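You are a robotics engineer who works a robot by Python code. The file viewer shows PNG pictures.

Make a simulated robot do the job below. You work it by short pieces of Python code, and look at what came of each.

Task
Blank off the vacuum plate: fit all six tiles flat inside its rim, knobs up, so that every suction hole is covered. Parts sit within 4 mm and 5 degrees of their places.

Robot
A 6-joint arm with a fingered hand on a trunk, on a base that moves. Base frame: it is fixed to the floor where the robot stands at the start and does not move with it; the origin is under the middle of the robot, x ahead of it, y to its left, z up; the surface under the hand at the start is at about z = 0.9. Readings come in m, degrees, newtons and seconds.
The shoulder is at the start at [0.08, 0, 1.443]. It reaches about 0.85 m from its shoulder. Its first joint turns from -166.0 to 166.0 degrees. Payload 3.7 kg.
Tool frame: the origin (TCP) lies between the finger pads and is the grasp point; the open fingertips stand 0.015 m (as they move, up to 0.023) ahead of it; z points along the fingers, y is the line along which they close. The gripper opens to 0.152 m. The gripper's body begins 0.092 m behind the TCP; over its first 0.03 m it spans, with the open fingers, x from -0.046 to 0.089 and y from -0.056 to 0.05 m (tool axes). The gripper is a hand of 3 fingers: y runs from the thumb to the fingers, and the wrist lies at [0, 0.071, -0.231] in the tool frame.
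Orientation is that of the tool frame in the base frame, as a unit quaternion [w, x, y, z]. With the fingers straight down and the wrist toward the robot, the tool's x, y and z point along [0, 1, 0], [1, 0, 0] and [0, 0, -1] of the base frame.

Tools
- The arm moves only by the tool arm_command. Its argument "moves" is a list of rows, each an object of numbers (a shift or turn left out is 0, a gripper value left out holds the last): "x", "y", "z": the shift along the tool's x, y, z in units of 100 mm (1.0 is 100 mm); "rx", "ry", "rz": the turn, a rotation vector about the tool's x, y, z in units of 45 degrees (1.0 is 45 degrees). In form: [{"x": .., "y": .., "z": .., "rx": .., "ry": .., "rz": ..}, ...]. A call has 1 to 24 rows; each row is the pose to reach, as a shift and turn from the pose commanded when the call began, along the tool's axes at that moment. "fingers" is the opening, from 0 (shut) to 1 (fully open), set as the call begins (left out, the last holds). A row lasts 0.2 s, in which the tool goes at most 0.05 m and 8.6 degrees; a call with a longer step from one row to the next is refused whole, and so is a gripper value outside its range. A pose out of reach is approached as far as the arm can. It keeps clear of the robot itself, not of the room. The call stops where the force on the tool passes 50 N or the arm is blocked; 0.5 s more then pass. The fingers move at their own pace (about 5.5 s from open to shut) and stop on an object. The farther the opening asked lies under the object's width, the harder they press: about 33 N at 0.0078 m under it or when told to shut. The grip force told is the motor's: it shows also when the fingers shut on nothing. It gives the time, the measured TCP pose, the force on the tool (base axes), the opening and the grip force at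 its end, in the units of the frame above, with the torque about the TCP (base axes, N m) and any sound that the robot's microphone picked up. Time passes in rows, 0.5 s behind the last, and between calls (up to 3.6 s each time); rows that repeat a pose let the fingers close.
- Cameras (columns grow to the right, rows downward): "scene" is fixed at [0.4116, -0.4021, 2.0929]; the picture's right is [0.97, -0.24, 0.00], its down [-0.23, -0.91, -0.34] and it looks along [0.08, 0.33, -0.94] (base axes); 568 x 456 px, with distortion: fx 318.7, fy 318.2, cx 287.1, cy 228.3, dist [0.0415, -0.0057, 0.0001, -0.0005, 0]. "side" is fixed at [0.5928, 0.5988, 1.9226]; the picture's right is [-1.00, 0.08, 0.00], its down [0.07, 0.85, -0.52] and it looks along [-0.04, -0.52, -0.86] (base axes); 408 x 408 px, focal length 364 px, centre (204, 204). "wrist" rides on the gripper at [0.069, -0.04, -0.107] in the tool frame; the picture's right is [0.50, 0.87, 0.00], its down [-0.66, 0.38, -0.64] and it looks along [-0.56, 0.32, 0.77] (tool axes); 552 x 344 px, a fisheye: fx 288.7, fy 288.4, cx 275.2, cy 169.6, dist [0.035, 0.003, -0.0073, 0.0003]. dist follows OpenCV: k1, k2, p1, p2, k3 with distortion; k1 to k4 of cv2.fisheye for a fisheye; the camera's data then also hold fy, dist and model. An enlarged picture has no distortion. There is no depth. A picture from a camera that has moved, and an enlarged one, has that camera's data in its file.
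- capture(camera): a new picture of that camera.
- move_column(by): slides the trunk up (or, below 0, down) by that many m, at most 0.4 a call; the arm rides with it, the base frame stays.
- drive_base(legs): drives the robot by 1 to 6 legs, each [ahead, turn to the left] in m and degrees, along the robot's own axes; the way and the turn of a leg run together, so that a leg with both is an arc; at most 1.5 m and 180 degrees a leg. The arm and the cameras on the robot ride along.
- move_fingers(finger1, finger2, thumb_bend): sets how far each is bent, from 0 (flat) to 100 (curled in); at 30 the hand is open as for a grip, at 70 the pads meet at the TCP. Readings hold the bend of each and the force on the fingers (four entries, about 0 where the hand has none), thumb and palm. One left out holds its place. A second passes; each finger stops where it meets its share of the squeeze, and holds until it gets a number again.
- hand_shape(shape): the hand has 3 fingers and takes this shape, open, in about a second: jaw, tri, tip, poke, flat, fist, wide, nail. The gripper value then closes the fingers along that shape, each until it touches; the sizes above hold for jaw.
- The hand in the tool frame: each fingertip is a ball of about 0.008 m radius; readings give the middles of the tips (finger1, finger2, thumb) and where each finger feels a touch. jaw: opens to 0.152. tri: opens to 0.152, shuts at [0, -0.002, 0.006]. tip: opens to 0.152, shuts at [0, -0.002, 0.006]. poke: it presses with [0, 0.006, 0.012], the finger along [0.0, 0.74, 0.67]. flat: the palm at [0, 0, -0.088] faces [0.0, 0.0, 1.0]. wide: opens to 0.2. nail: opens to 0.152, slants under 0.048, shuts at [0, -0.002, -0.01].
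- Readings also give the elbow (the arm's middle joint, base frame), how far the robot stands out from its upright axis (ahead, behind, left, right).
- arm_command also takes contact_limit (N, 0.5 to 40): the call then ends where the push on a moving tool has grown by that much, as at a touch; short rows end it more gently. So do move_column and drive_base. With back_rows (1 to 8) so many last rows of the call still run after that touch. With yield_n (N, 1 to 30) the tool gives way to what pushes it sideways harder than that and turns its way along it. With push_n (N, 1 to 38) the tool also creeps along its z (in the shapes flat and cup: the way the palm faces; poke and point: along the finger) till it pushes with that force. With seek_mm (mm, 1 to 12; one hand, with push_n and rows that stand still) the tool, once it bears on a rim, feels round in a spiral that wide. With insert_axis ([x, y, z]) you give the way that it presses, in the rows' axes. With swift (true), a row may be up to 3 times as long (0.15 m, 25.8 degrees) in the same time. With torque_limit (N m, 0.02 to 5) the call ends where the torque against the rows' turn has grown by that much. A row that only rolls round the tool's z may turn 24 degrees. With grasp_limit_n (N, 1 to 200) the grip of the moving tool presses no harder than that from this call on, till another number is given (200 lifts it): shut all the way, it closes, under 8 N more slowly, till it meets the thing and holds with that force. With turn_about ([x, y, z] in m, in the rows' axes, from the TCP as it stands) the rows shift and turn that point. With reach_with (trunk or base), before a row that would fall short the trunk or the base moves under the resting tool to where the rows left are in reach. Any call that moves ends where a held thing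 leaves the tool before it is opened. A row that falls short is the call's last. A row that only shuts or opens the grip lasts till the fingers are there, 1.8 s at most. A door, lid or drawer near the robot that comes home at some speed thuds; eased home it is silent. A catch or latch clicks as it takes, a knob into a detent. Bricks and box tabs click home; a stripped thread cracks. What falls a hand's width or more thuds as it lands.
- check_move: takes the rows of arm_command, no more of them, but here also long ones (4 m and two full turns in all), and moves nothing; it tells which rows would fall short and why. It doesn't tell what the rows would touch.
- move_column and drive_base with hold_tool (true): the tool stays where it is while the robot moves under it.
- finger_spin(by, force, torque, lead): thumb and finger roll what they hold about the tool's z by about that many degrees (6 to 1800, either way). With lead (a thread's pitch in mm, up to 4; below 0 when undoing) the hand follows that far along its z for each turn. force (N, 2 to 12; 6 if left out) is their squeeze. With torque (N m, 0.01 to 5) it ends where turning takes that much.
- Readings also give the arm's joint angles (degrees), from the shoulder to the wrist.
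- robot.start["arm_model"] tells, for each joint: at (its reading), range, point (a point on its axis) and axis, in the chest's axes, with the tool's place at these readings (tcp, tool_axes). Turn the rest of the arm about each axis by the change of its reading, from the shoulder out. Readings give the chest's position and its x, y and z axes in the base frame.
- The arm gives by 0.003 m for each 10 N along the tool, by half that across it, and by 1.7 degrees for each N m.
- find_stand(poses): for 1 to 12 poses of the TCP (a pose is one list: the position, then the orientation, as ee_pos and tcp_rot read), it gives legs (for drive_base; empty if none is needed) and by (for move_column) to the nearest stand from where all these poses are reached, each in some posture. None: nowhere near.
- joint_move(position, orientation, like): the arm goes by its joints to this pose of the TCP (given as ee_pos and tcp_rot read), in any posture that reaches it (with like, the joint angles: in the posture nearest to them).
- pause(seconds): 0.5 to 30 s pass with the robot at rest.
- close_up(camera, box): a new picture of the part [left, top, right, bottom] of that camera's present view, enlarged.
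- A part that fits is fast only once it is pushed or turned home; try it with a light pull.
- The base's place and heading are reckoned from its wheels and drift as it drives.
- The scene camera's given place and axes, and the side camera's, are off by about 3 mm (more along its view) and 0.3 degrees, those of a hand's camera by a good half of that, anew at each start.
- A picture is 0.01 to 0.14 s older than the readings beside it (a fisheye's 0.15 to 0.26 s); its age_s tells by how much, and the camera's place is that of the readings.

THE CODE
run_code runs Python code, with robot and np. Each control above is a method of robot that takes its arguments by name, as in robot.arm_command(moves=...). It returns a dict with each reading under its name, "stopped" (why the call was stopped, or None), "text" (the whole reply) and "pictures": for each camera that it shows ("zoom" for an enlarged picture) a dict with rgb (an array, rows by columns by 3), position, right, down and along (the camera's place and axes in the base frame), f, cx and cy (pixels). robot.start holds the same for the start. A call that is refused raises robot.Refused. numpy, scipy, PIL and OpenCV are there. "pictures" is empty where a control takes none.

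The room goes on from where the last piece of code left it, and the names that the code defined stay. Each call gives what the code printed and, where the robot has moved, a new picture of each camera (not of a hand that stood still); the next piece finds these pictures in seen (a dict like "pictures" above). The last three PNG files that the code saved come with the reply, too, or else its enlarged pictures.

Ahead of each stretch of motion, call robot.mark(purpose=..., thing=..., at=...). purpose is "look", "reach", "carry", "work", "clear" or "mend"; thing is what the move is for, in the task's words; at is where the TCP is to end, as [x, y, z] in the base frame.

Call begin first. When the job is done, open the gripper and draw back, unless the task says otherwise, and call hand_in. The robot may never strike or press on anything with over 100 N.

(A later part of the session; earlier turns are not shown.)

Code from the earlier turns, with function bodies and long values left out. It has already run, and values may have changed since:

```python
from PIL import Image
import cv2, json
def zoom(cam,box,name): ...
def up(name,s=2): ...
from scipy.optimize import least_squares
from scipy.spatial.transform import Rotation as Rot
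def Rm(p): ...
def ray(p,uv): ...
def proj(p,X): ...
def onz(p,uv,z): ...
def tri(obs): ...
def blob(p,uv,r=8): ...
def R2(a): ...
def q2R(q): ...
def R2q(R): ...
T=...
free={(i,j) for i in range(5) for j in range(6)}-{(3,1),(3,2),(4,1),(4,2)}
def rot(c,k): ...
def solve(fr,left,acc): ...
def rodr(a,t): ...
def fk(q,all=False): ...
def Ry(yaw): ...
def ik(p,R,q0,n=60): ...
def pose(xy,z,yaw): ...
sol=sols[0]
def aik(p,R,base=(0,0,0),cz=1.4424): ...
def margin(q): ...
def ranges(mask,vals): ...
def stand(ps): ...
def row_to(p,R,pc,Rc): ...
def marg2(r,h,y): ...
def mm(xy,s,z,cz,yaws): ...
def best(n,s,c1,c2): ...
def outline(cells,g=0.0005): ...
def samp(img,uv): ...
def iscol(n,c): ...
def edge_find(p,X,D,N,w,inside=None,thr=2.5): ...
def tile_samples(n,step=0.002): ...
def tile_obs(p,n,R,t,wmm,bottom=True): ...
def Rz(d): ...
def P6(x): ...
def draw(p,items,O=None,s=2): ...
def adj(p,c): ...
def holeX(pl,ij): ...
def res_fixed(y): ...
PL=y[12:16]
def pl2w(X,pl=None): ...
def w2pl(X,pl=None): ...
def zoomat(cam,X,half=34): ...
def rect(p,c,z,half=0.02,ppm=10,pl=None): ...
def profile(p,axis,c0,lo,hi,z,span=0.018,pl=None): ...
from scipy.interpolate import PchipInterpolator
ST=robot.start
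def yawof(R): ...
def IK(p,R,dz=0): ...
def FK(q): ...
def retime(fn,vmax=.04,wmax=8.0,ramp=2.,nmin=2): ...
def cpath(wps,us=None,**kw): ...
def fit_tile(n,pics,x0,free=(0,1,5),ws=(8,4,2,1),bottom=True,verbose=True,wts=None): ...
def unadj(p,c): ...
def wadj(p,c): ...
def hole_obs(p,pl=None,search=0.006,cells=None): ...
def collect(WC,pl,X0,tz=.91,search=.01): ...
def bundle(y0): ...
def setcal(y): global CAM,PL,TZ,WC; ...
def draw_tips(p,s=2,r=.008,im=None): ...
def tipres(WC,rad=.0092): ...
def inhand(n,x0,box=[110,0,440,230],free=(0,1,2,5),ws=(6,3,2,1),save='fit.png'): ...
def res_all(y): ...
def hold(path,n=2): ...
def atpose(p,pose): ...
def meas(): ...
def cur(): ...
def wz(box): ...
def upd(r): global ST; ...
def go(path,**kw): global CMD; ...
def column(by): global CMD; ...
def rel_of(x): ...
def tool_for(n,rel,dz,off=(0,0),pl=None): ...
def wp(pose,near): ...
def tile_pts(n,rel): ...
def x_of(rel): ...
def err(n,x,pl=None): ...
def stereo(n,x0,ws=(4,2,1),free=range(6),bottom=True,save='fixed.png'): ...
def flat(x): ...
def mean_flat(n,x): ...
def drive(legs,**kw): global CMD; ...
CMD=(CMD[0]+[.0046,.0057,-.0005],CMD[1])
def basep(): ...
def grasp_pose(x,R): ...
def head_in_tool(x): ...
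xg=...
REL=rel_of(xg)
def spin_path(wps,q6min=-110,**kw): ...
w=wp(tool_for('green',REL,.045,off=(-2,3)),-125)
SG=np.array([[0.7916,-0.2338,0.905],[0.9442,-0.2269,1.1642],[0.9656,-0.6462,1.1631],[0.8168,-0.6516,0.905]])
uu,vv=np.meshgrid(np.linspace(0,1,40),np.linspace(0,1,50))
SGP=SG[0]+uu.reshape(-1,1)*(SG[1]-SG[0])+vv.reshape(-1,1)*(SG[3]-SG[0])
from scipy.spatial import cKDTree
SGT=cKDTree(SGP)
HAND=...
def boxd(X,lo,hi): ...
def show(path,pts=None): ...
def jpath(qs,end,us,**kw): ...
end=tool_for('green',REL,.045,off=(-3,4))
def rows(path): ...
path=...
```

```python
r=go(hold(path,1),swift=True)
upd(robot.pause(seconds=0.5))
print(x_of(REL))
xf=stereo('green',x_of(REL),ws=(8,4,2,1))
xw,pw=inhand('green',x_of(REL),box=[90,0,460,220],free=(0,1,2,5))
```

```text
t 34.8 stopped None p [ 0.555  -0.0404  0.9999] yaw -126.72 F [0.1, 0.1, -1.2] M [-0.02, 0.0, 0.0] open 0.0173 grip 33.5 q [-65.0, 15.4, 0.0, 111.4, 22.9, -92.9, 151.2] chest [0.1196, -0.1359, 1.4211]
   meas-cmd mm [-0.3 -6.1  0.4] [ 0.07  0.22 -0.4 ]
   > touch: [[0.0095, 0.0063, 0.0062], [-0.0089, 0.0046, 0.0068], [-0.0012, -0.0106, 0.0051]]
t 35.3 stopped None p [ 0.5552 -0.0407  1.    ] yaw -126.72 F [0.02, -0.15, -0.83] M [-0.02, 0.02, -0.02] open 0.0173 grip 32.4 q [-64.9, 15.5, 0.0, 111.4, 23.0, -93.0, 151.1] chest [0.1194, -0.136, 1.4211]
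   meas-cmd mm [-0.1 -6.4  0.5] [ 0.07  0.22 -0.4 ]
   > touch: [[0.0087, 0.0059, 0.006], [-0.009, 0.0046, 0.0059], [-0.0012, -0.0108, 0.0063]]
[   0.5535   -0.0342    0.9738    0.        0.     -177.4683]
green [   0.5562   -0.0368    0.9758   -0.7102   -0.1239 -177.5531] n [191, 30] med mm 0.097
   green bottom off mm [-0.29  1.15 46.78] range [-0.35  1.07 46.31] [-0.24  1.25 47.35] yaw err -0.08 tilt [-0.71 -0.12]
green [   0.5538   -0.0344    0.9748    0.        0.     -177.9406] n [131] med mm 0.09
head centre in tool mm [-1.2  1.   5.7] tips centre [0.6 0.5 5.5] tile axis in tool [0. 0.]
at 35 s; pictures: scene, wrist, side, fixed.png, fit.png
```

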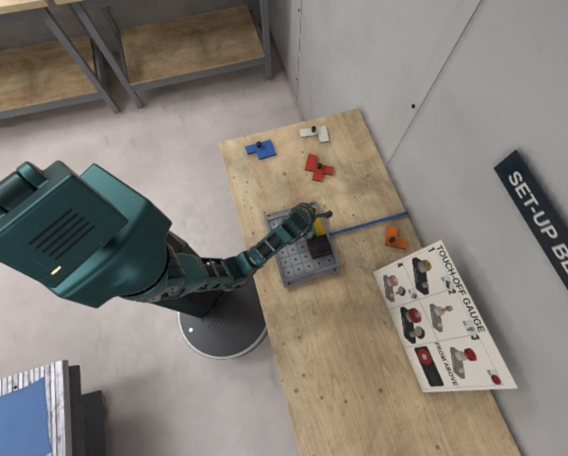

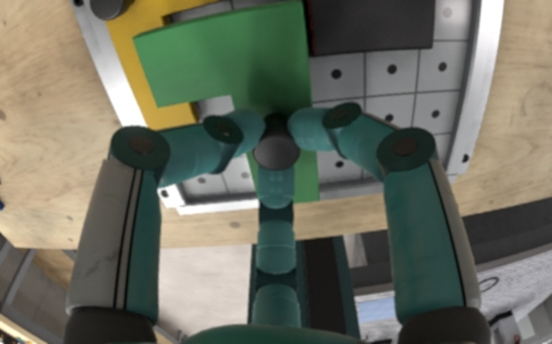

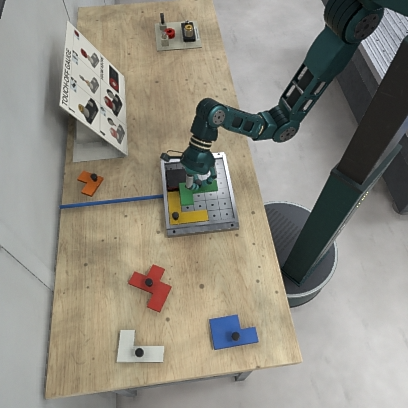

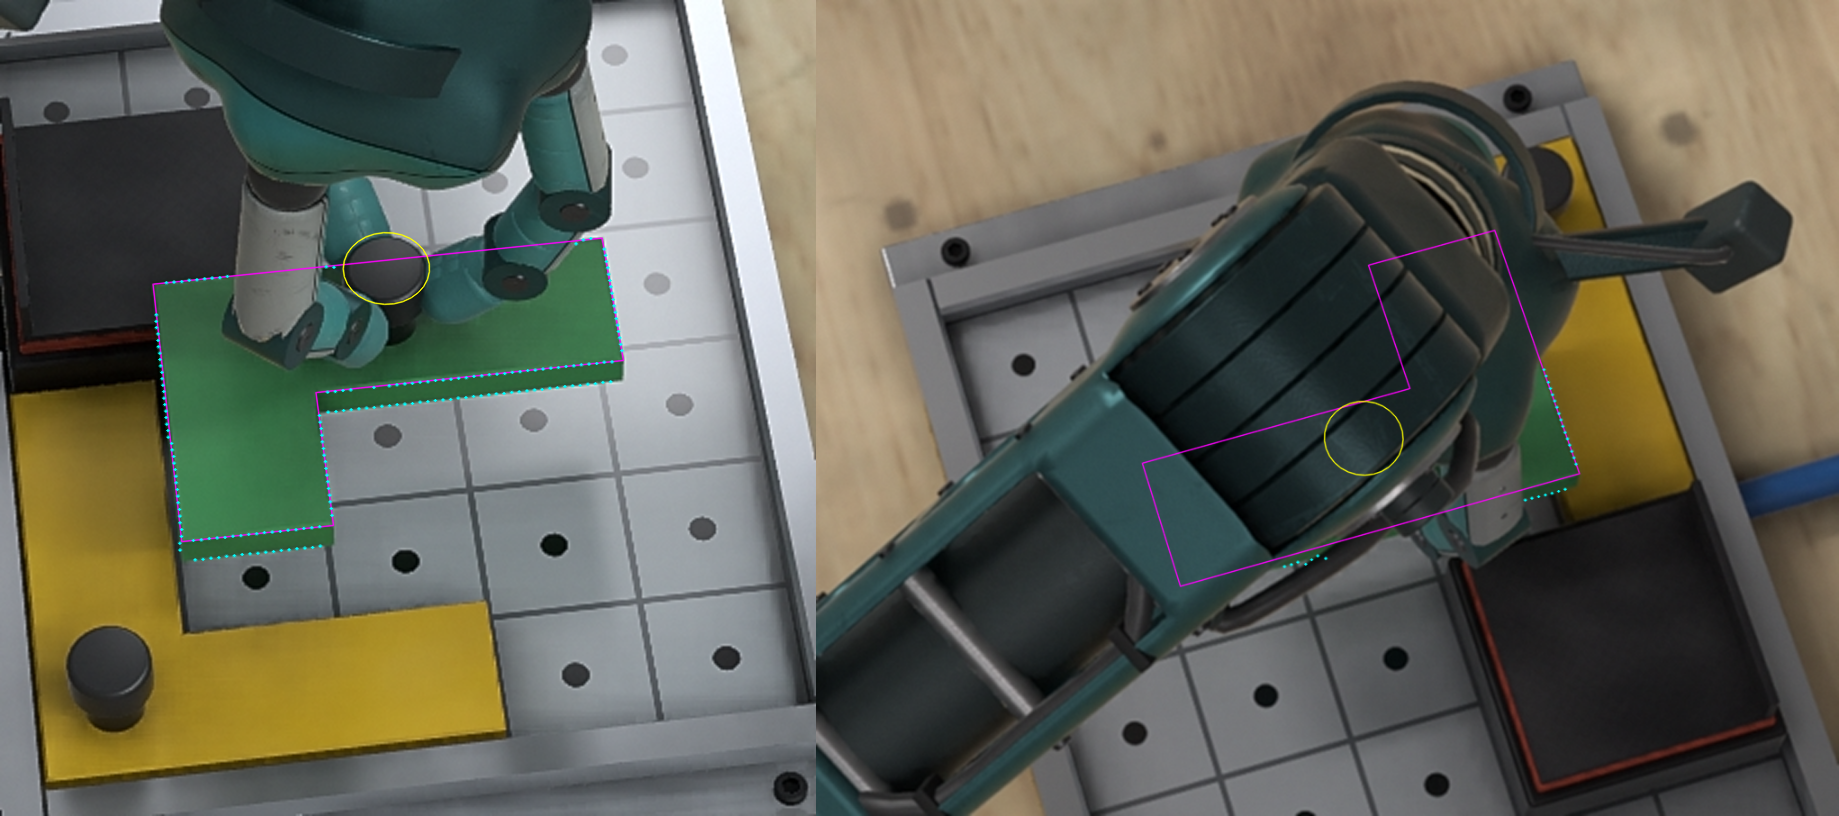

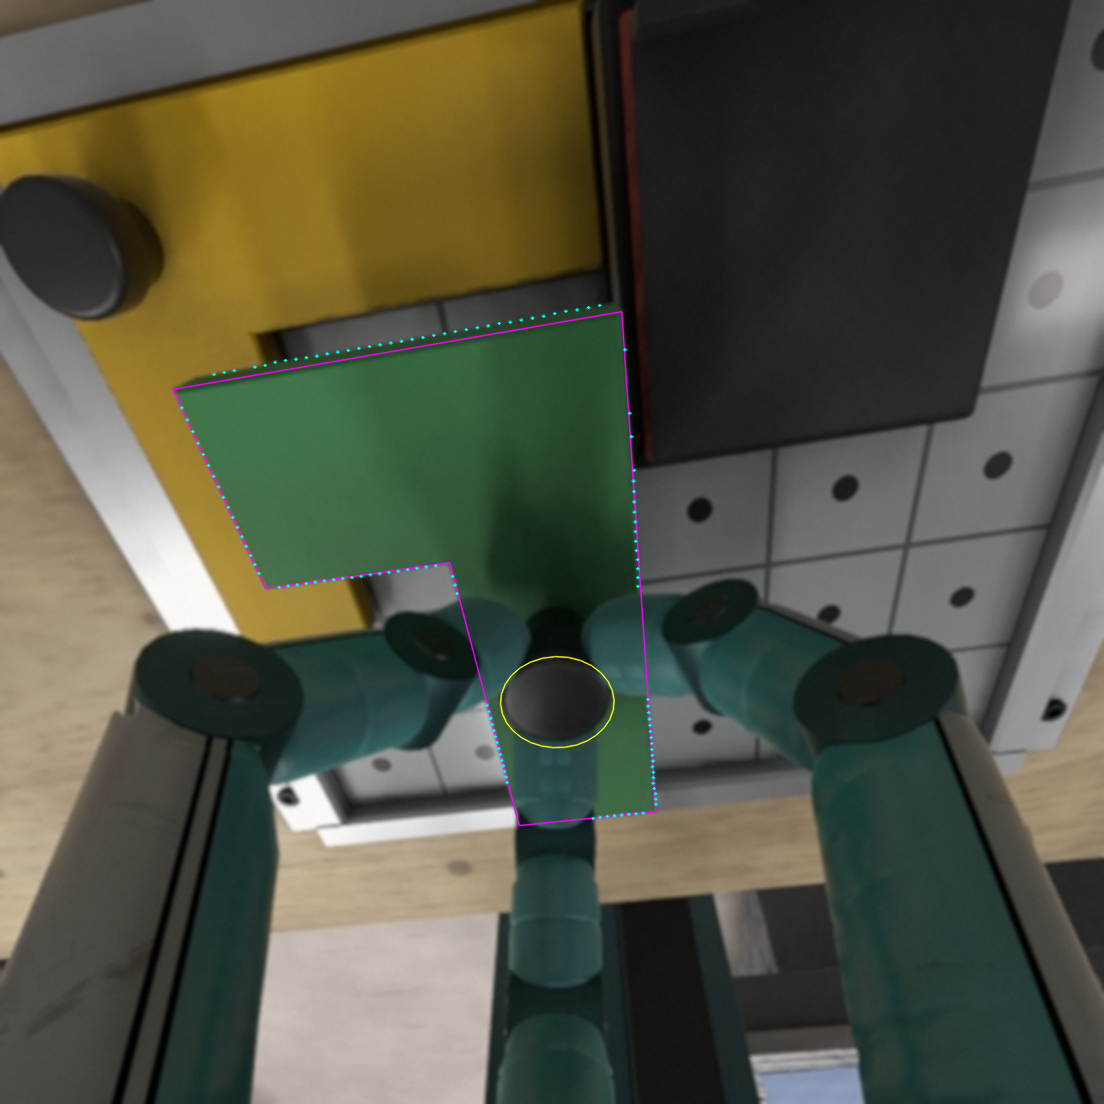

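```python
def open_cells():
    return sorted(free-set().union(*[sol[n][2] for n in T if 'placed' in T[n]]))
def joint(n,x0,xw0=None,ws=(3,1.5,1),bottom=True,box=[90,0,460,220],save='fixed.png',tiltsd=.4,verbose=True):
    """tile pose in the world from all cameras; the hand camera's pose is solved from the plate's holes"""
    R,t=P6(x0); P=outline(T[n]['cells']); c=t+R@np.r_[(P.min(0)+P.max(0))/2,-.005]
    F=[zoomat('side',c),zoomat('scene',c,28)]
    pw=wadj(wz(box),WC); HP=[pw]+[wadj(wz(b),WC) for b in ([60,0,280,200],[272,0,492,200],[150,150,400,330])]
    xw,_=fit_tile(n,[pw],x_of(REL) if xw0 is None else xw0,free=(0,1,2,5),ws=(6,3,2,1),bottom=bottom,verbose=False)
    Rw,tw=P6(xw); D=Rz(x0[5]-xw[5]); v=np.r_[(D@(pw['position']-tw)+t-pw['position'])*1e3,0,0,x0[5]-xw[5]]
    x=np.array(x0,float); sc=np.array([1e-3]*3+[1]*3); tl=x_of(REL)[3:5]
    for w in ws:
        H=[hole_obs(adj(p,v),PL,.004,open_cells()) for p in HP]
        R,t=P6(x); O=[tile_obs(p,n,R,t,w,bottom) for p in F+[adj(pw,v)]]
        def res(y,use=(1,1,1)):
            xx=x+y[:6]*sc; R,t=P6(xx); vv=v+y[6:]
            r=[k*((proj(p,o[0]@R.T+t)-o[1])*o[2]).sum(1)*np.linalg.norm(p['position']-t)/p['f']*1e3 for p,o,k in zip(F+[adj(pw,vv)],O,use)]
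            for p,h in zip(HP,H):
                if h:
                    p=adj(p,vv); X=holeX(PL,list(h)); e=((proj(p,X)-np.array(list(h.values())))*((X-p['position'])@p['along'])[:,None]/p['f']*1e3).ravel(); r+=[e]*12
            r+=[vv[3:5]*.02,(xx[3:5]-tl)/tiltsd*.02]*100+[y*.01]
            return np.concatenate(r)
        s=least_squares(res,np.zeros(12),loss='cauchy',f_scale=w/5)
        if w==ws[-1] and verbose:
            s2=least_squares(lambda y:res(y,(0,0,1)),s.x,loss='cauchy',f_scale=w/5); print(' hand camera alone:',end=''); err(n,x+s2.x[:6]*sc)
        x=x+s.x[:6]*sc; v=v+s.x[6:]
    print(' all:',x,'n',[len(o[0]) for o in O],'holes',[len(h) for h in H],'cam',v.round(2),'med',np.median(np.abs(s.fun[:sum(len(o[0]) for o in O)])).round(3)); err(n,x)
    if save: Image.fromarray(np.hstack([cv2.resize(draw(p,[(n,x)],o,2),sz,interpolation=cv2.INTER_AREA) for p,o,sz in zip(F+[adj(pw,v)],O,[(600,600),(752,600),(600,600)])])).save(save)
    return x
xf=joint('green',xf)
```

```text
hand camera alone:   green bottom off mm [-0.18  1.09 48.09] range [-0.43  0.75 47.89] [ 0.07  1.52 48.32] yaw err -0.37 tilt [-0.17  0.09]
 all: [   0.5562   -0.0367    0.976    -0.6861    0.1345 -177.6799] n [192, 30, 130] holes [4, 0, 4, 0] cam [ 3.23 -2.01  0.64 -0.1   0.37  0.12] med 0.098
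   green bottom off mm [-0.32  1.27 46.97] range [-0.46  1.07 46.35] [-0.17  1.52 47.62] yaw err -0.21 tilt [-0.69  0.13]
at 35 s; pictures: fixed.png
```

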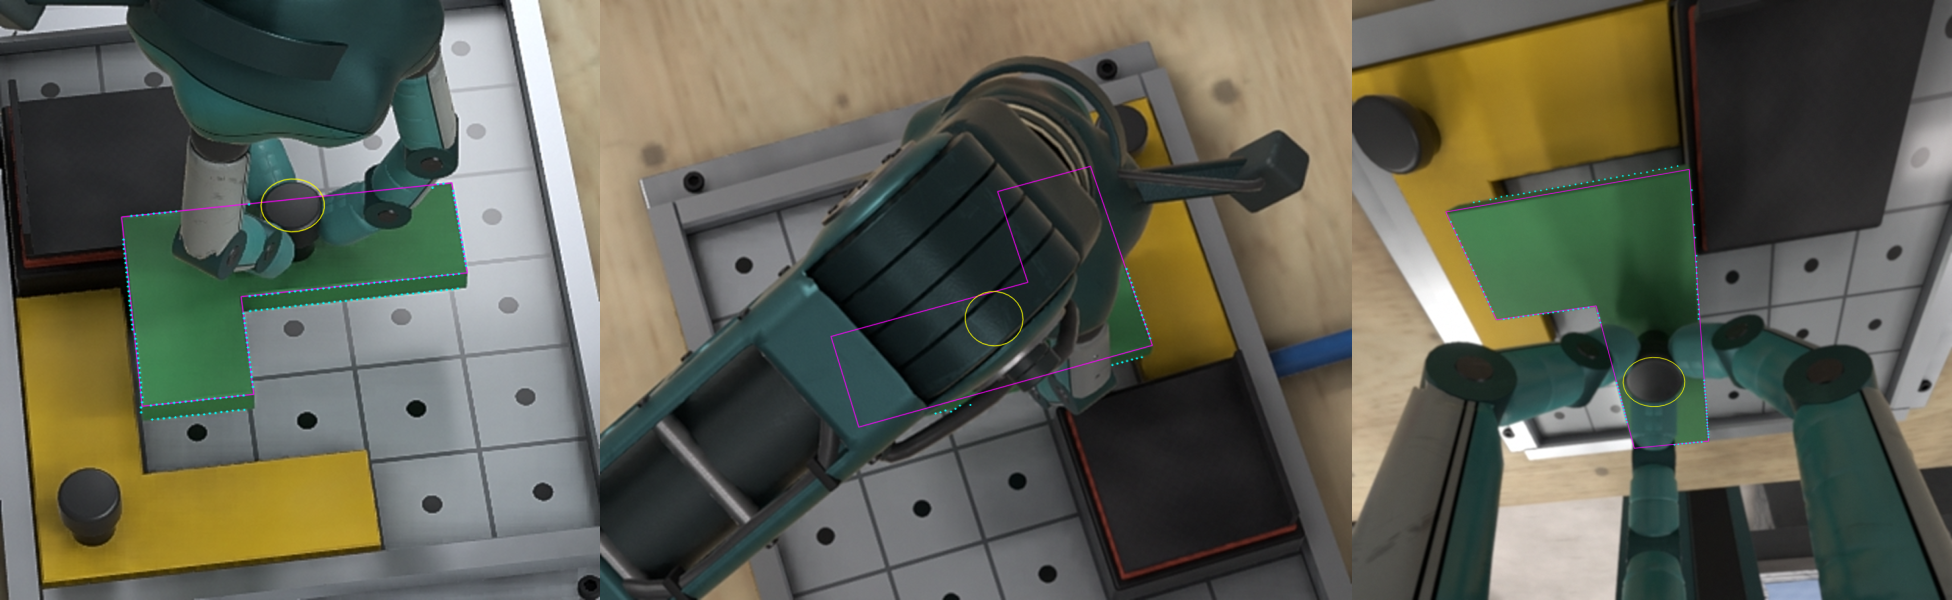

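```python
def sync(n,x,tilt=0.):
    """take the measured tile pose over into the commanded pose's bookkeeping"""
    global CMD,REL
    y=mean_flat(n,x); y[3:5]=x_of(REL)[3:5]*(1-tilt)+x[3:5]*tilt
    CMD=(CMD[0]+y[:3]-x_of(REL)[:3],CMD[1]); REL=rel_of(y)
sync('green',xf,.3)
near=yawof(CMD[1])
go(hold(cpath([wp(tool_for('green',REL,.014,off=(0,.7)),near)],vmax=.012),3))
xf=joint('green',x_of(REL))
```

```text
t 36.8 stopped None p [ 0.5546 -0.0413  0.9674] yaw -126.72 F [0.03, -0.11, -1.1] M [-0.03, -0.01, -0.02] open 0.0173 grip 32.6 q [-64.6, 13.0, 0.0, 107.0, 23.5, -86.6, 148.4] chest [0.1194, -0.136, 1.4211]
   meas-cmd mm [-3.9 -3.8 -1.1] [ 0.23  0.26 -0.61]
   > touch: [[0.0094, 0.0059, 0.0066], [-0.009, 0.0056, 0.0059], [-0.0002, -0.0113, 0.0058]]
 hand camera alone:   green bottom off mm [ 0.28  1.35 14.79] range [-0.07  0.89 14.71] [ 0.62  1.94 14.85] yaw err -0.50 tilt [-0.   -0.07]
 all: [   0.5568   -0.0365    0.9433   -0.2737    0.245  -177.8119] n [189, 21, 98] holes [4, 1, 4, 3] cam [ 1.34  0.43 -1.38  0.15  0.56 -0.16] med 0.089
   green bottom off mm [ 0.29  1.5  14.35] range [ 0.06  1.18 13.93] [ 0.53  1.9  14.82] yaw err -0.34 tilt [-0.27  0.25]
at 37 s; pictures: scene, wrist, side, fixed.png
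```

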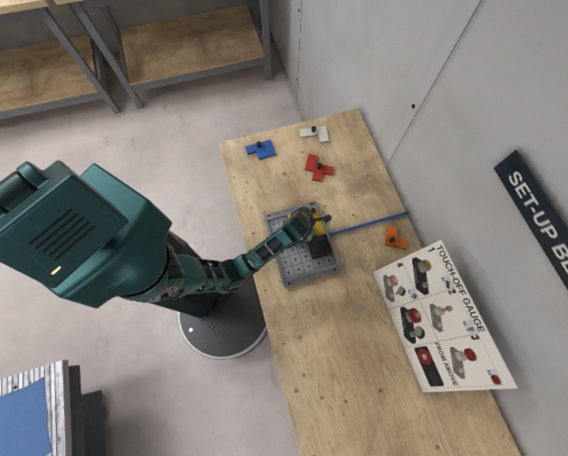

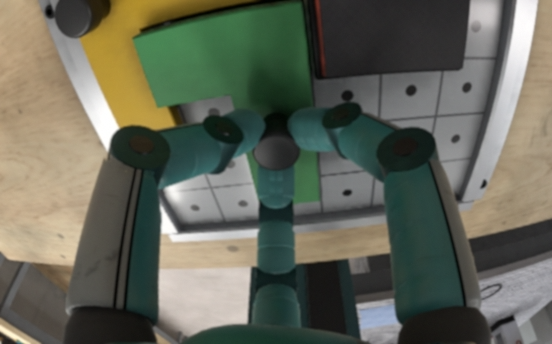

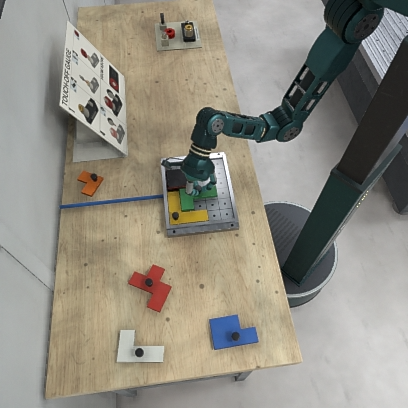

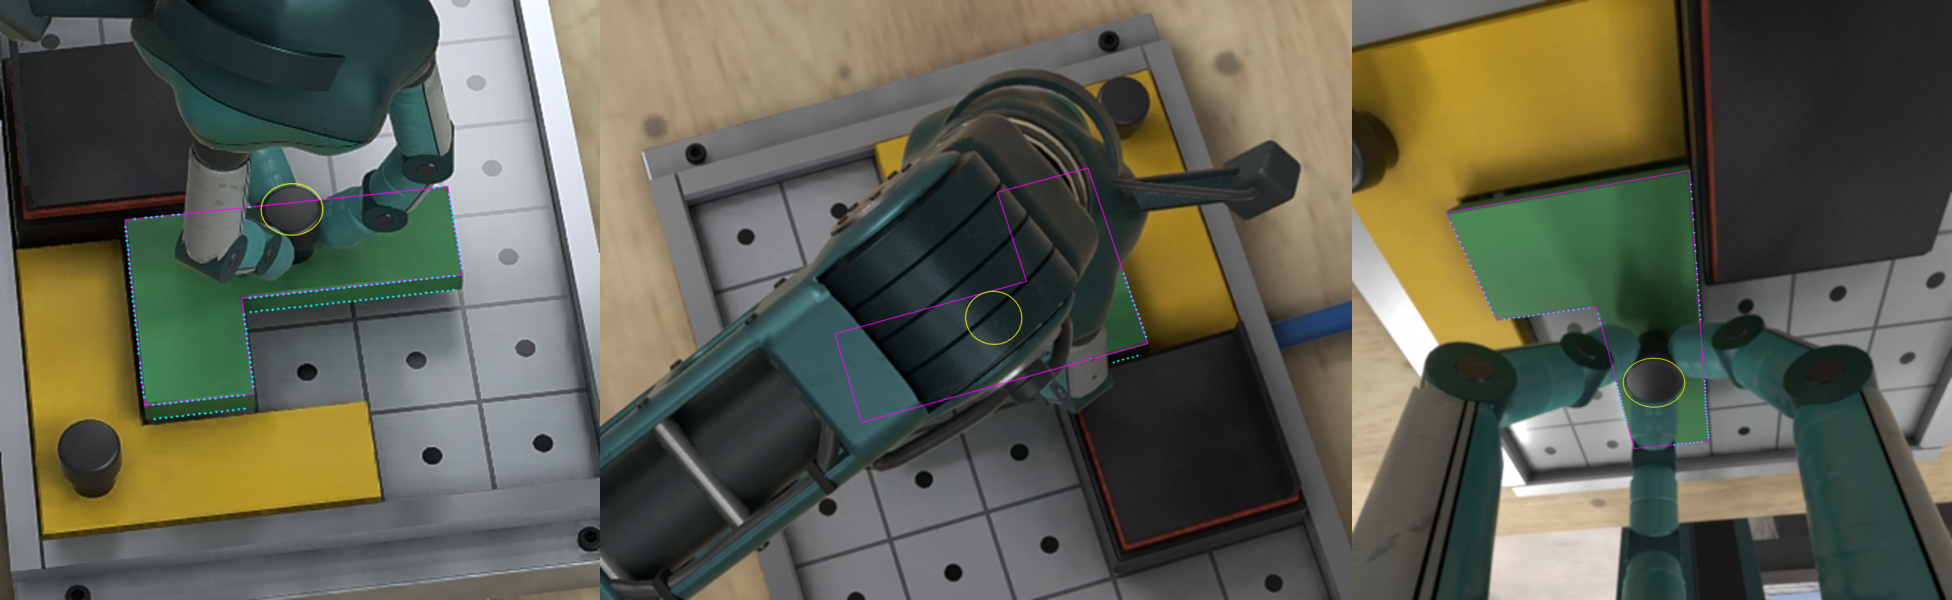

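```python
sync('green',xf,.3)
def seat(n,off,off2=None,dz=-.0003):
    near=yawof(CMD[1]); off2=off if off2 is None else off2
    path=cpath([wp(tool_for(n,REL,.0115,off=off),near),wp(tool_for(n,REL,dz,off=off2),near)],vmax=.0035,ramp=2)
    return go(hold(path,3),contact_limit=8)
r=seat('green',(.3,.2),(.4,.1))
xf=joint('green',x_of(REL),bottom=False)
```

```text
t 38.8 stopped None p [ 0.5555 -0.0428  0.955 ] yaw -126.25 F [0.28, 0.07, 0.34] M [0.02, -0.01, 0.02] open 0.0173 grip 32.7 q [-64.4, 12.1, 0.0, 105.1, 24.0, -84.4, 146.7] chest [0.1193, -0.1361, 1.4211]
   meas-cmd mm [-3.3 -4.7  0.8] [ 0.25  0.3  -0.48]
   > touch: [[0.0089, 0.0054, 0.0061], [-0.0093, 0.005, 0.0067], [-0.0011, -0.0111, 0.0061]]
 hand camera alone:   green bottom off mm [-0.16  0.12  1.55] range [-0.27 -0.02  0.99] [-0.06  0.3   2.  ] yaw err -0.15 tilt [ 0.06 -0.46]
 all: [   0.5563   -0.0376    0.9298   -0.6244   -0.1286 -177.1457] n [92, 15, 85] holes [3, 1, 4, 3] cam [ 0.29 -0.24 -0.18  0.15  0.48 -0.06] med 0.07
   green bottom off mm [-0.37  0.39  0.79] range [-0.59  0.02  0.38] [-0.15  0.69  1.31] yaw err 0.32 tilt [-0.62 -0.13]
at 39 s; pictures: scene, wrist, side, fixed.png
```

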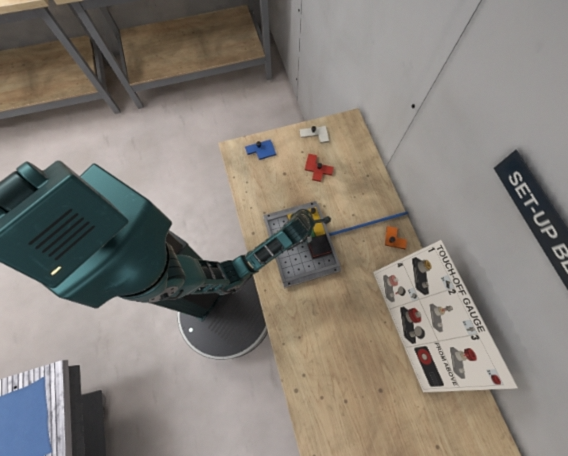

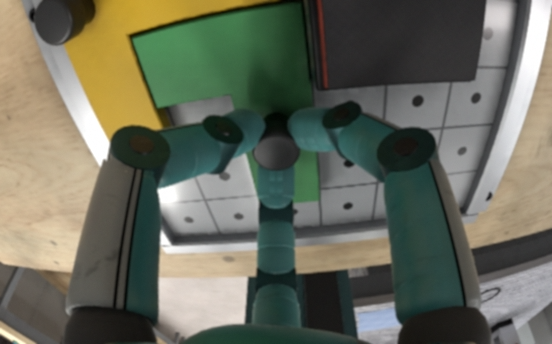

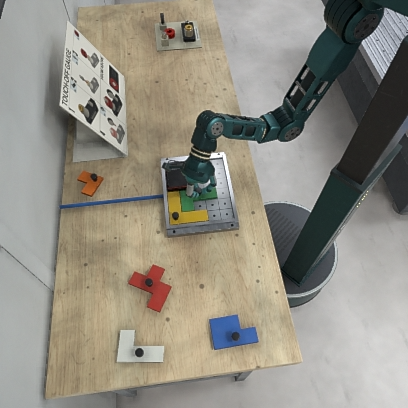

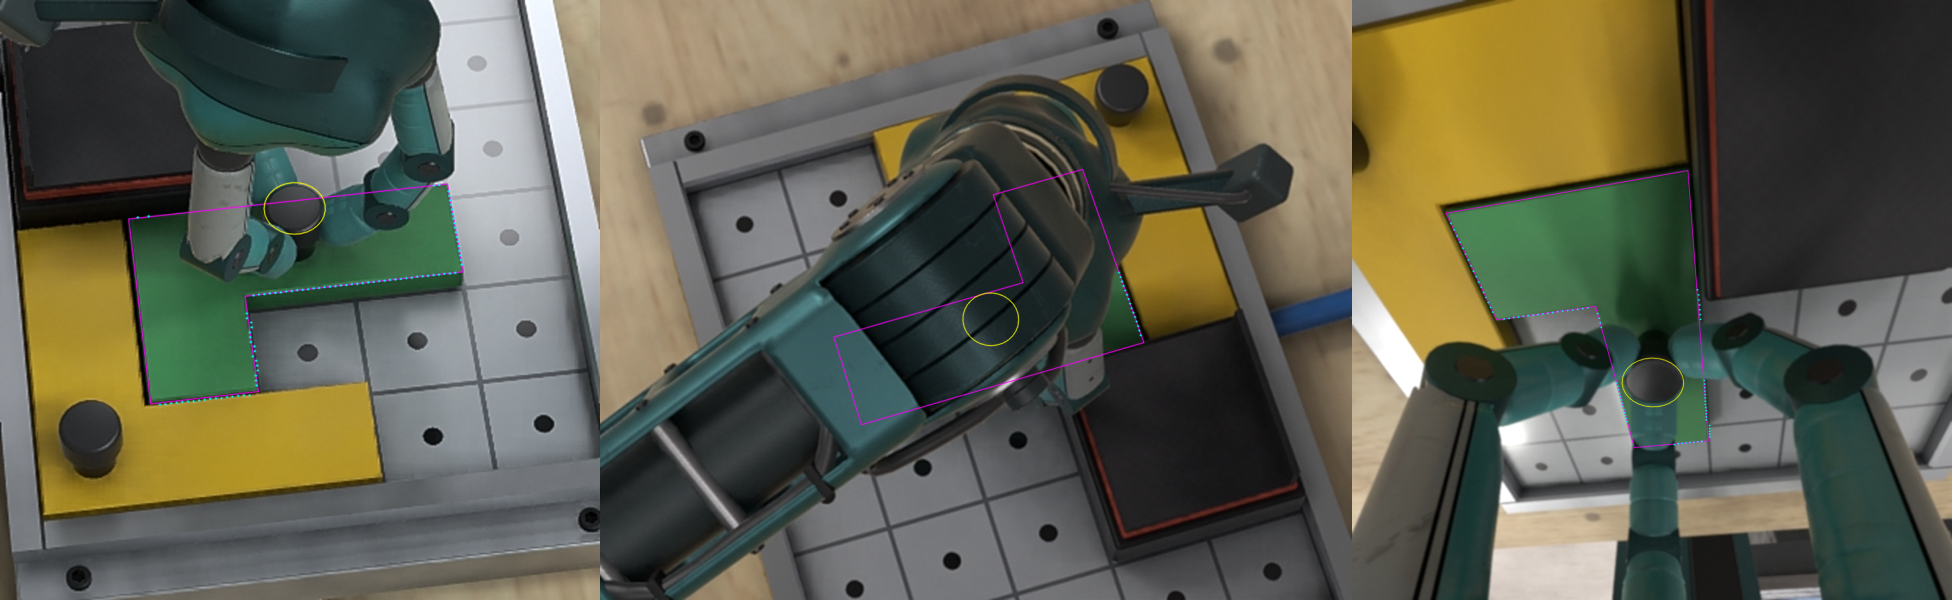

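```python
robot.mark(purpose='clear',thing='green tile',at=[.59,-.05,1.03])
go([cur()],fingers=0.22)
c=wp(cur(),-126)
path=cpath([c+[0,0,.03,0,0,0],np.r_[.59,-.05,1.03,-136,0,0]],vmax=.028); show(path)
go(path,fingers=0.27)
bx=basep()[0]; print(bx)
xo=stereo('orange',np.r_[T['orange']['xy'],TZ,0,0,T['orange']['yaw']],free=(0,1,2,5),save=None)
def lean(yaw,t,az=0): return rodr(np.array([np.sin(np.radians(az)),-np.cos(np.radians(az)),0]),np.radians(t))@Ry(yaw)
for cz in [1.16,1.2,1.24,1.28]:
    for t in [6,7,8,9,10,11]:
        q=aik(*grasp_pose(xo,lean(-165,t)),(bx[0],bx[1],0),cz)
        print(cz,t,None if q is None else q.round(0))
for cz in [1.34,1.38,1.42]:
    print(cz,[aik(np.r_[holeX(PL,(0,0))[0,:2],z],Rz(29)@lean(-165,9),(bx[0],bx[1],0),cz).round(0) for z in (.955,.99)])
```

```text
t 40.0 stopped None p [ 0.5535 -0.042   0.9525] yaw -126.25 F [-0.16, -0.26, 1.36] M [0.01, -0.03, -0.01] open 0.0343 grip 0.1 q [-64.4, 12.1, 0.0, 104.9, 24.0, -84.2, 146.6] chest [0.1191, -0.1361, 1.4211]
   meas-cmd mm [-5.3 -3.9 -1.7] [ 0.14  0.33 -0.48]
[ 0.559 -0.038  0.965] yaw -126 tilt 0 low 0.947 sign 0.256 wp 0.001 [-65.  13.   0. 107.  24. -87. 147.]
[ 0.559 -0.038  0.987] yaw -126 tilt 0 low 0.969 sign 0.264 wp 0.022 [-64.  14.   0. 110.  24. -91. 149.]
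[ 0.568 -0.042  1.007] yaw -129 tilt 0 low 0.989 sign 0.264 wp 0.041 [-64.  17.   0. 111.  22. -93. 152.]
[ 0.582 -0.047  1.023] yaw -133 tilt 0 low 1.005 sign 0.256 wp 0.057 [-64.  19.   0. 111.  20. -94. 156.]
[ 0.59 -0.05  1.03] yaw -136 tilt 0 low 1.012 sign 0.250 wp 0.064 [-63.  21.   0. 110.  19. -95. 158.]
t 41.5 stopped None p [ 0.5872 -0.0537  1.0294] yaw -136.41 F [1.1, -0.6, 0.6] M [0.01, -0.02, -0.01] open 0.0418 grip 0.1 q [-63.0, 20.8, 0.0, 109.9, 18.6, -94.3, 158.3] chest [0.1191, -0.1361, 1.4211]
   meas-cmd mm [-2.8 -3.7 -0.6] [ 0.15  0.06 -0.41]
(np.float64(0.12189999999999991), np.float64(-0.13240000000000002), np.float64(-48.77041783563169))
orange [  0.898   -0.1352   0.9098   0.       0.     -26.4968] n [201, 144] med mm 0.116
   orange bottom off mm [423.88  -4.22 -19.04] range [400.   -23.33 -19.04] [447.95  19.6  -19.04] yaw err -29.03 tilt [0. 0.]
1.16 6 [  2.  79.   0.  24.  13. -59. 160.]
1.16 7 [  2.  76.   0.  30.  13. -62. 161.]
1.16 8 [  2.  74.   0.  35.  13. -63. 161.]
1.16 9 [  2.  73.   0.  39.  12. -64. 161.]
1.16 10 [  2.  71.   0.  42.  12. -65. 162.]
1.16 11 [  2.  70.   0.  45.  12. -65. 162.]
1.2 6 [  2.  77.   0.  20.  14. -54. 159.]
1.2 7 [  2.  74.   0.  28.  13. -57. 160.]
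1.2 8 [  2.  71.   0.  33.  13. -58. 160.]
1.2 9 [  2.  69.   0.  37.  13. -59. 160.]
1.2 10 [  2.  68.   0.  40.  13. -60. 160.]
1.2 11 [  2.  66.   0.  43.  13. -60. 160.]
1.24 6 None
1.24 7 [  2.  74.   0.  19.  15. -48. 157.]
1.24 8 [  2.  70.   0.  27.  14. -51. 158.]
1.24 9 [  2.  68.   0.  32.  14. -53. 158.]
1.24 10 [  2.  66.   0.  36.  14. -54. 159.]
1.24 11 [  2.  64.   0.  39.  14. -54. 159.]
1.28 6 None
1.28 7 None
1.28 8 None
1.28 9 [  2.  69.   0.  20.  17. -43. 155.]
1.28 10 [  2.  66.   0.  27.  16. -45. 156.]
1.28 11 [  2.  64.   0.  32.  16. -47. 156.]
1.34 [array([  26.,   -2.,    0.,  141.,   47., -108.,  137.]), array([  26.,    3.,    0.,  146.,   50., -115.,  145.])]
1.38 [array([  26.,   -7.,    0.,  135.,   45., -101.,  130.]), array([  26.,   -3.,    0.,  140.,   47., -107.,  136.])]
1.42 [array([ 26., -10.,   0., 129.,  44., -94., 123.]), array([  26.,   -7.,    0.,  135.,   45., -100.,  129.])]
at 41 s; pictures: scene, wrist, side, 190_zoom.png, 191_zoom.png
```

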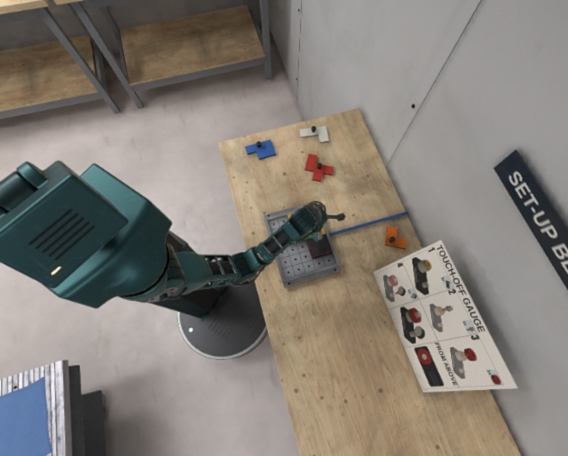

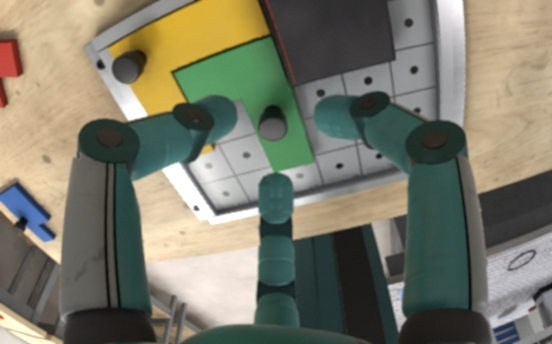

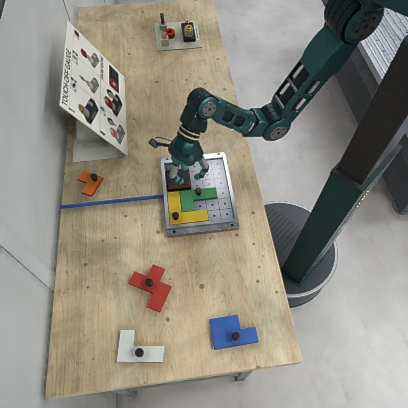

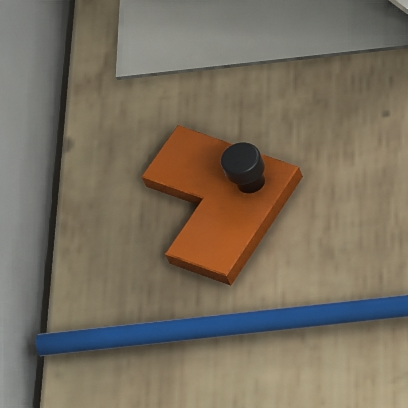

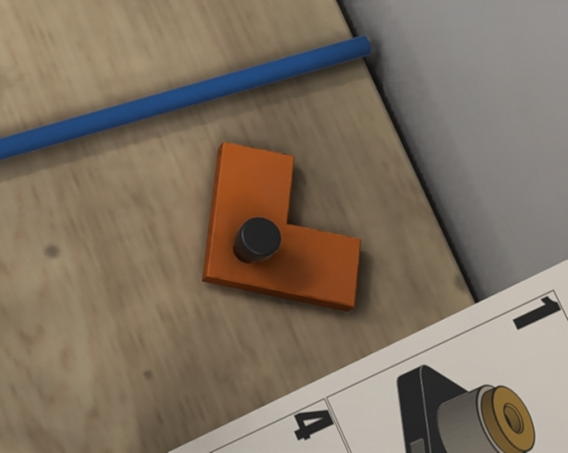

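```python
T['green']['placed']=xf
robot.mark(purpose='reach',thing='orange tile',at=[0.897,-0.135,0.936])
r=drive([[0,48.5]],hold_tool=True)
print(basep())
RO=lean(-166,8.5)
w=wp((np.array([.79,-.095,1.01]),RO),-165)
path=cpath([w],ramp=2.5); show(path); print(IK(*path[-1],-.2))
ck=robot.check_move(moves=rows(path))['text']; print(ck)
if r['stopped'] is None and ck.startswith('every') and np.linalg.norm(meas()[0]-CMD[0])<.02:
    go(path)
    upd(robot.move_column(by=-0.2,hold_tool=True))
    upd(robot.pause(seconds=0.5))
```

```text
t 48.9 stopped None p [ 0.5855 -0.0544  1.0293] yaw -136.05 F [-0.7, 0.4, 0.9] M [-0.01, -0.02, 0.0] open 0.0418 grip 0.0 q [-5.7, 15.6, 0.0, 118.4, 24.1, -99.8, 153.3] chest [0.119, -0.1361, 1.4211]
   meas-cmd mm [-4.5 -4.4 -0.7] [ 0.3   0.12 -0.05]
   base [ 0.118  -0.1346 -0.5   ] stands out [0.574, 0.268, 0.304, 0.304]
((np.float64(0.12349999999999994), np.float64(-0.1317), np.float64(-0.17188682288001592)), np.float64(1.4211))
[ 0.605 -0.053  1.029] yaw -138 tilt 1 low 1.010 sign 0.237 wp 0.057 [ -5.  17.   0. 116.  23. -98. 154.]
[ 0.634 -0.06   1.026] yaw -143 tilt 2 low 1.007 sign 0.211 wp 0.047 [ -5.  19.   0. 111.  20. -93. 155.]
[ 0.671 -0.068  1.022] yaw -148 tilt 3 low 1.002 sign 0.180 wp 0.041 [ -4.  23.   0. 104.  17. -87. 157.]
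[ 0.709 -0.077  1.018] yaw -154 tilt 5 low 0.998 sign 0.149 wp 0.045 [ -3.  26.   0.  96.  15. -80. 159.]
[ 0.746 -0.085  1.014] yaw -159 tilt 7 low 0.994 sign 0.119 wp 0.066 [ -3.  30.   0.  88.  12. -73. 162.]
[ 0.775 -0.092  1.011] yaw -164 tilt 8 low 0.991 sign 0.096 wp 0.089 [ -3.  34.   0.  80.   9. -67. 166.]
[ 0.79  -0.095  1.01 ] yaw -166 tilt 8 low 0.989 sign 0.084 wp 0.102 [ -3.  36.   0.  75.   8. -64. 167.]
[ -2.5156  53.2631   0.      88.1939   7.2267 -93.5421 171.2315]
every row is in reach
fingertips at the last pose, as now bent (base frame): [[0.779, -0.126, 1.001], [0.767, -0.078, 0.999], [0.815, -0.092, 1.006]]
t 50.6 stopped None p [ 0.7868 -0.0991  1.0085] yaw -166.15 F [-0.4, -0.6, -0.4] M [0.02, 0.0, -0.01] open 0.0418 grip 0.0 q [-2.4, 36.0, 0.0, 74.8, 8.5, -63.3, 167.2] chest [0.1194, -0.1362, 1.4211]
   meas-cmd mm [-3.2 -4.1 -1.5] [ 0.46  0.14 -0.12]
t 54.0 stopped None p [ 0.7871 -0.0987  1.0089] yaw -166.15 F [0.1, 0.0, 0.3] M [0.01, 0.01, -0.02] open 0.0418 grip 0.0 q [-2.5, 52.9, 0.0, 88.0, 7.6, -93.0, 171.4] chest [0.1212, -0.1361, 1.2231]
   meas-cmd mm [-2.9 -3.7 -1.1] [ 0.39  0.05 -0.12]
t 54.5 stopped None p [ 0.787  -0.0987  1.0084] yaw -166.15 F [-0.11, -0.14, -0.03] M [-0.01, 0.02, -0.01] open 0.0418 grip 0.0 q [-2.5, 52.8, 0.0, 88.0, 7.6, -92.9, 171.4] chest [0.1211, -0.1361, 1.2233]
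   meas-cmd mm [-3.  -3.7 -1.6] [ 0.39  0.05 -0.12]
at 55 s; pictures: scene, wrist, side
```

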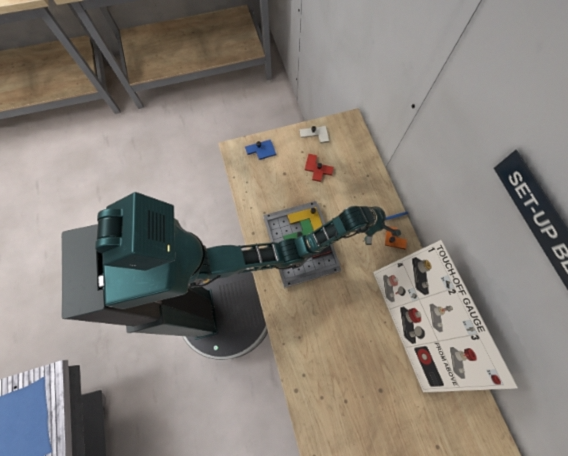

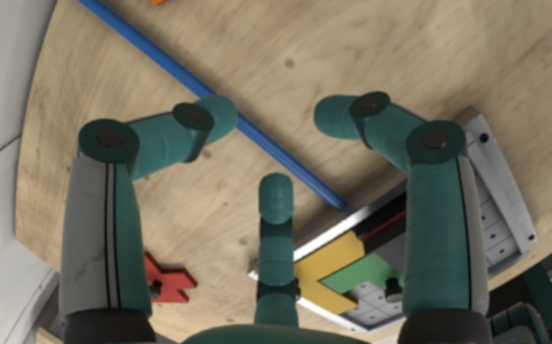

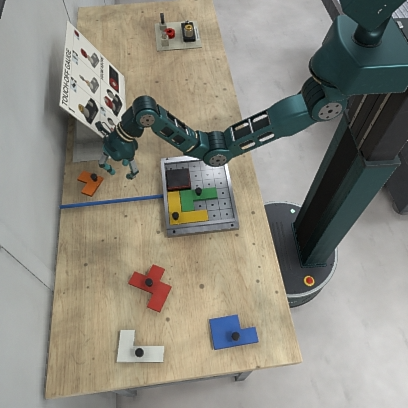

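```python
print(ST['elbow'])
xo=stereo('orange',xo,free=(0,1,5),save=None)
RO=lean(-163,8.0)
g=wp(grasp_pose(xo,RO),-163); print(IK(*grasp_pose(xo,RO)))
path=cpath([g+[-.004,.002,.033,0,0,0]],vmax=.03,ramp=2.5); show(path)
ck=robot.check_move(moves=rows(path+[grasp_pose(xo,RO)]))['text']; print(ck)
if ck.startswith('every'):
    go(hold(path,3))
    xw,pw=inhand('orange',xo,box=[130,0,400,190],free=(0,1,2,5),ws=(8,4,2,1))
    fit_tile('orange',[pw],np.r_[xw[:2],TZ,xw[3:]],free=(0,1,5),ws=(3,2,1))
    stereo('orange',xo,free=(0,1,5))
```

```text
[0.4921, -0.1251, 1.0433]
orange [  0.8981  -0.1352   0.9098   0.       0.     -26.462 ] n [201, 123] med mm 0.126
   orange bottom off mm [423.89  -4.2  -19.04] range [400.04 -23.28 -19.04] [447.92  19.59 -19.04] yaw err -28.99 tilt [0. 0.]
[  2.1432  69.4303   0.      32.2138  15.1546 -56.1663 156.5995]
[ 0.799 -0.099  1.006] yaw -166 tilt 8 low 0.985 sign 0.074 wp 0.109 [ -2.  54.   0.  85.   8. -91. 170.]
[ 0.818 -0.106  0.999] yaw -165 tilt 8 low 0.978 sign 0.056 wp 0.121 [ -1.  56.   0.  79.   9. -87. 169.]
[ 0.842 -0.115  0.989] yaw -164 tilt 8 low 0.968 sign 0.035 wp 0.138 [ -0.  58.   0.  69.  10. -81. 166.]
[ 0.866 -0.124  0.98 ] yaw -164 tilt 8 low 0.959 sign 0.023 wp 0.157 [  1.  62.   0.  58.  12. -74. 163.]
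[ 0.885 -0.131  0.973] yaw -163 tilt 8 low 0.952 sign 0.022 wp 0.173 [  2.  67.   0.  47.  13. -67. 161.]
[ 0.894 -0.134  0.969] yaw -163 tilt 8 low 0.948 sign 0.026 wp 0.180 [  2.  70.   0.  39.  14. -63. 159.]
every row is in reach
fingertips at the last pose, as now bent (base frame): [[0.888, -0.168, 0.926], [0.874, -0.12, 0.925], [0.922, -0.131, 0.931]]
t 56.4 stopped None p [ 0.89   -0.1395  0.9649] yaw -163.05 F [0.04, -0.24, -0.23] M [0.01, -0.01, -0.01] open 0.0418 grip 0.0 q [2.0, 69.8, 0.0, 37.9, 14.2, -62.1, 158.5] chest [0.121, -0.1361, 1.2232]
   meas-cmd mm [-4.  -5.1 -3.9] [ 0.12  0.07 -0.04]
orange [  0.8997  -0.1299   0.9127   0.       0.     -26.4183] n [111] med mm 0.069
head centre in tool mm [-4.2 -1.9 37.5] tips centre [ 0.  -0.3  6.2] tile axis in tool [ 2.33 -7.63]
orange [  0.8996  -0.1298   0.9098   0.       0.     -25.9399] n [105] med mm 0.189
orange [  0.8981  -0.1352   0.9098   0.       0.     -26.5284] n [174, 35] med mm 0.117
   orange bottom off mm [423.96  -4.21 -19.04] range [400.04 -23.33 -19.04] [448.05  19.64 -19.04] yaw err -29.06 tilt [0. 0.]
at 56 s; pictures: scene, wrist, side, fit.png, fixed.png
```

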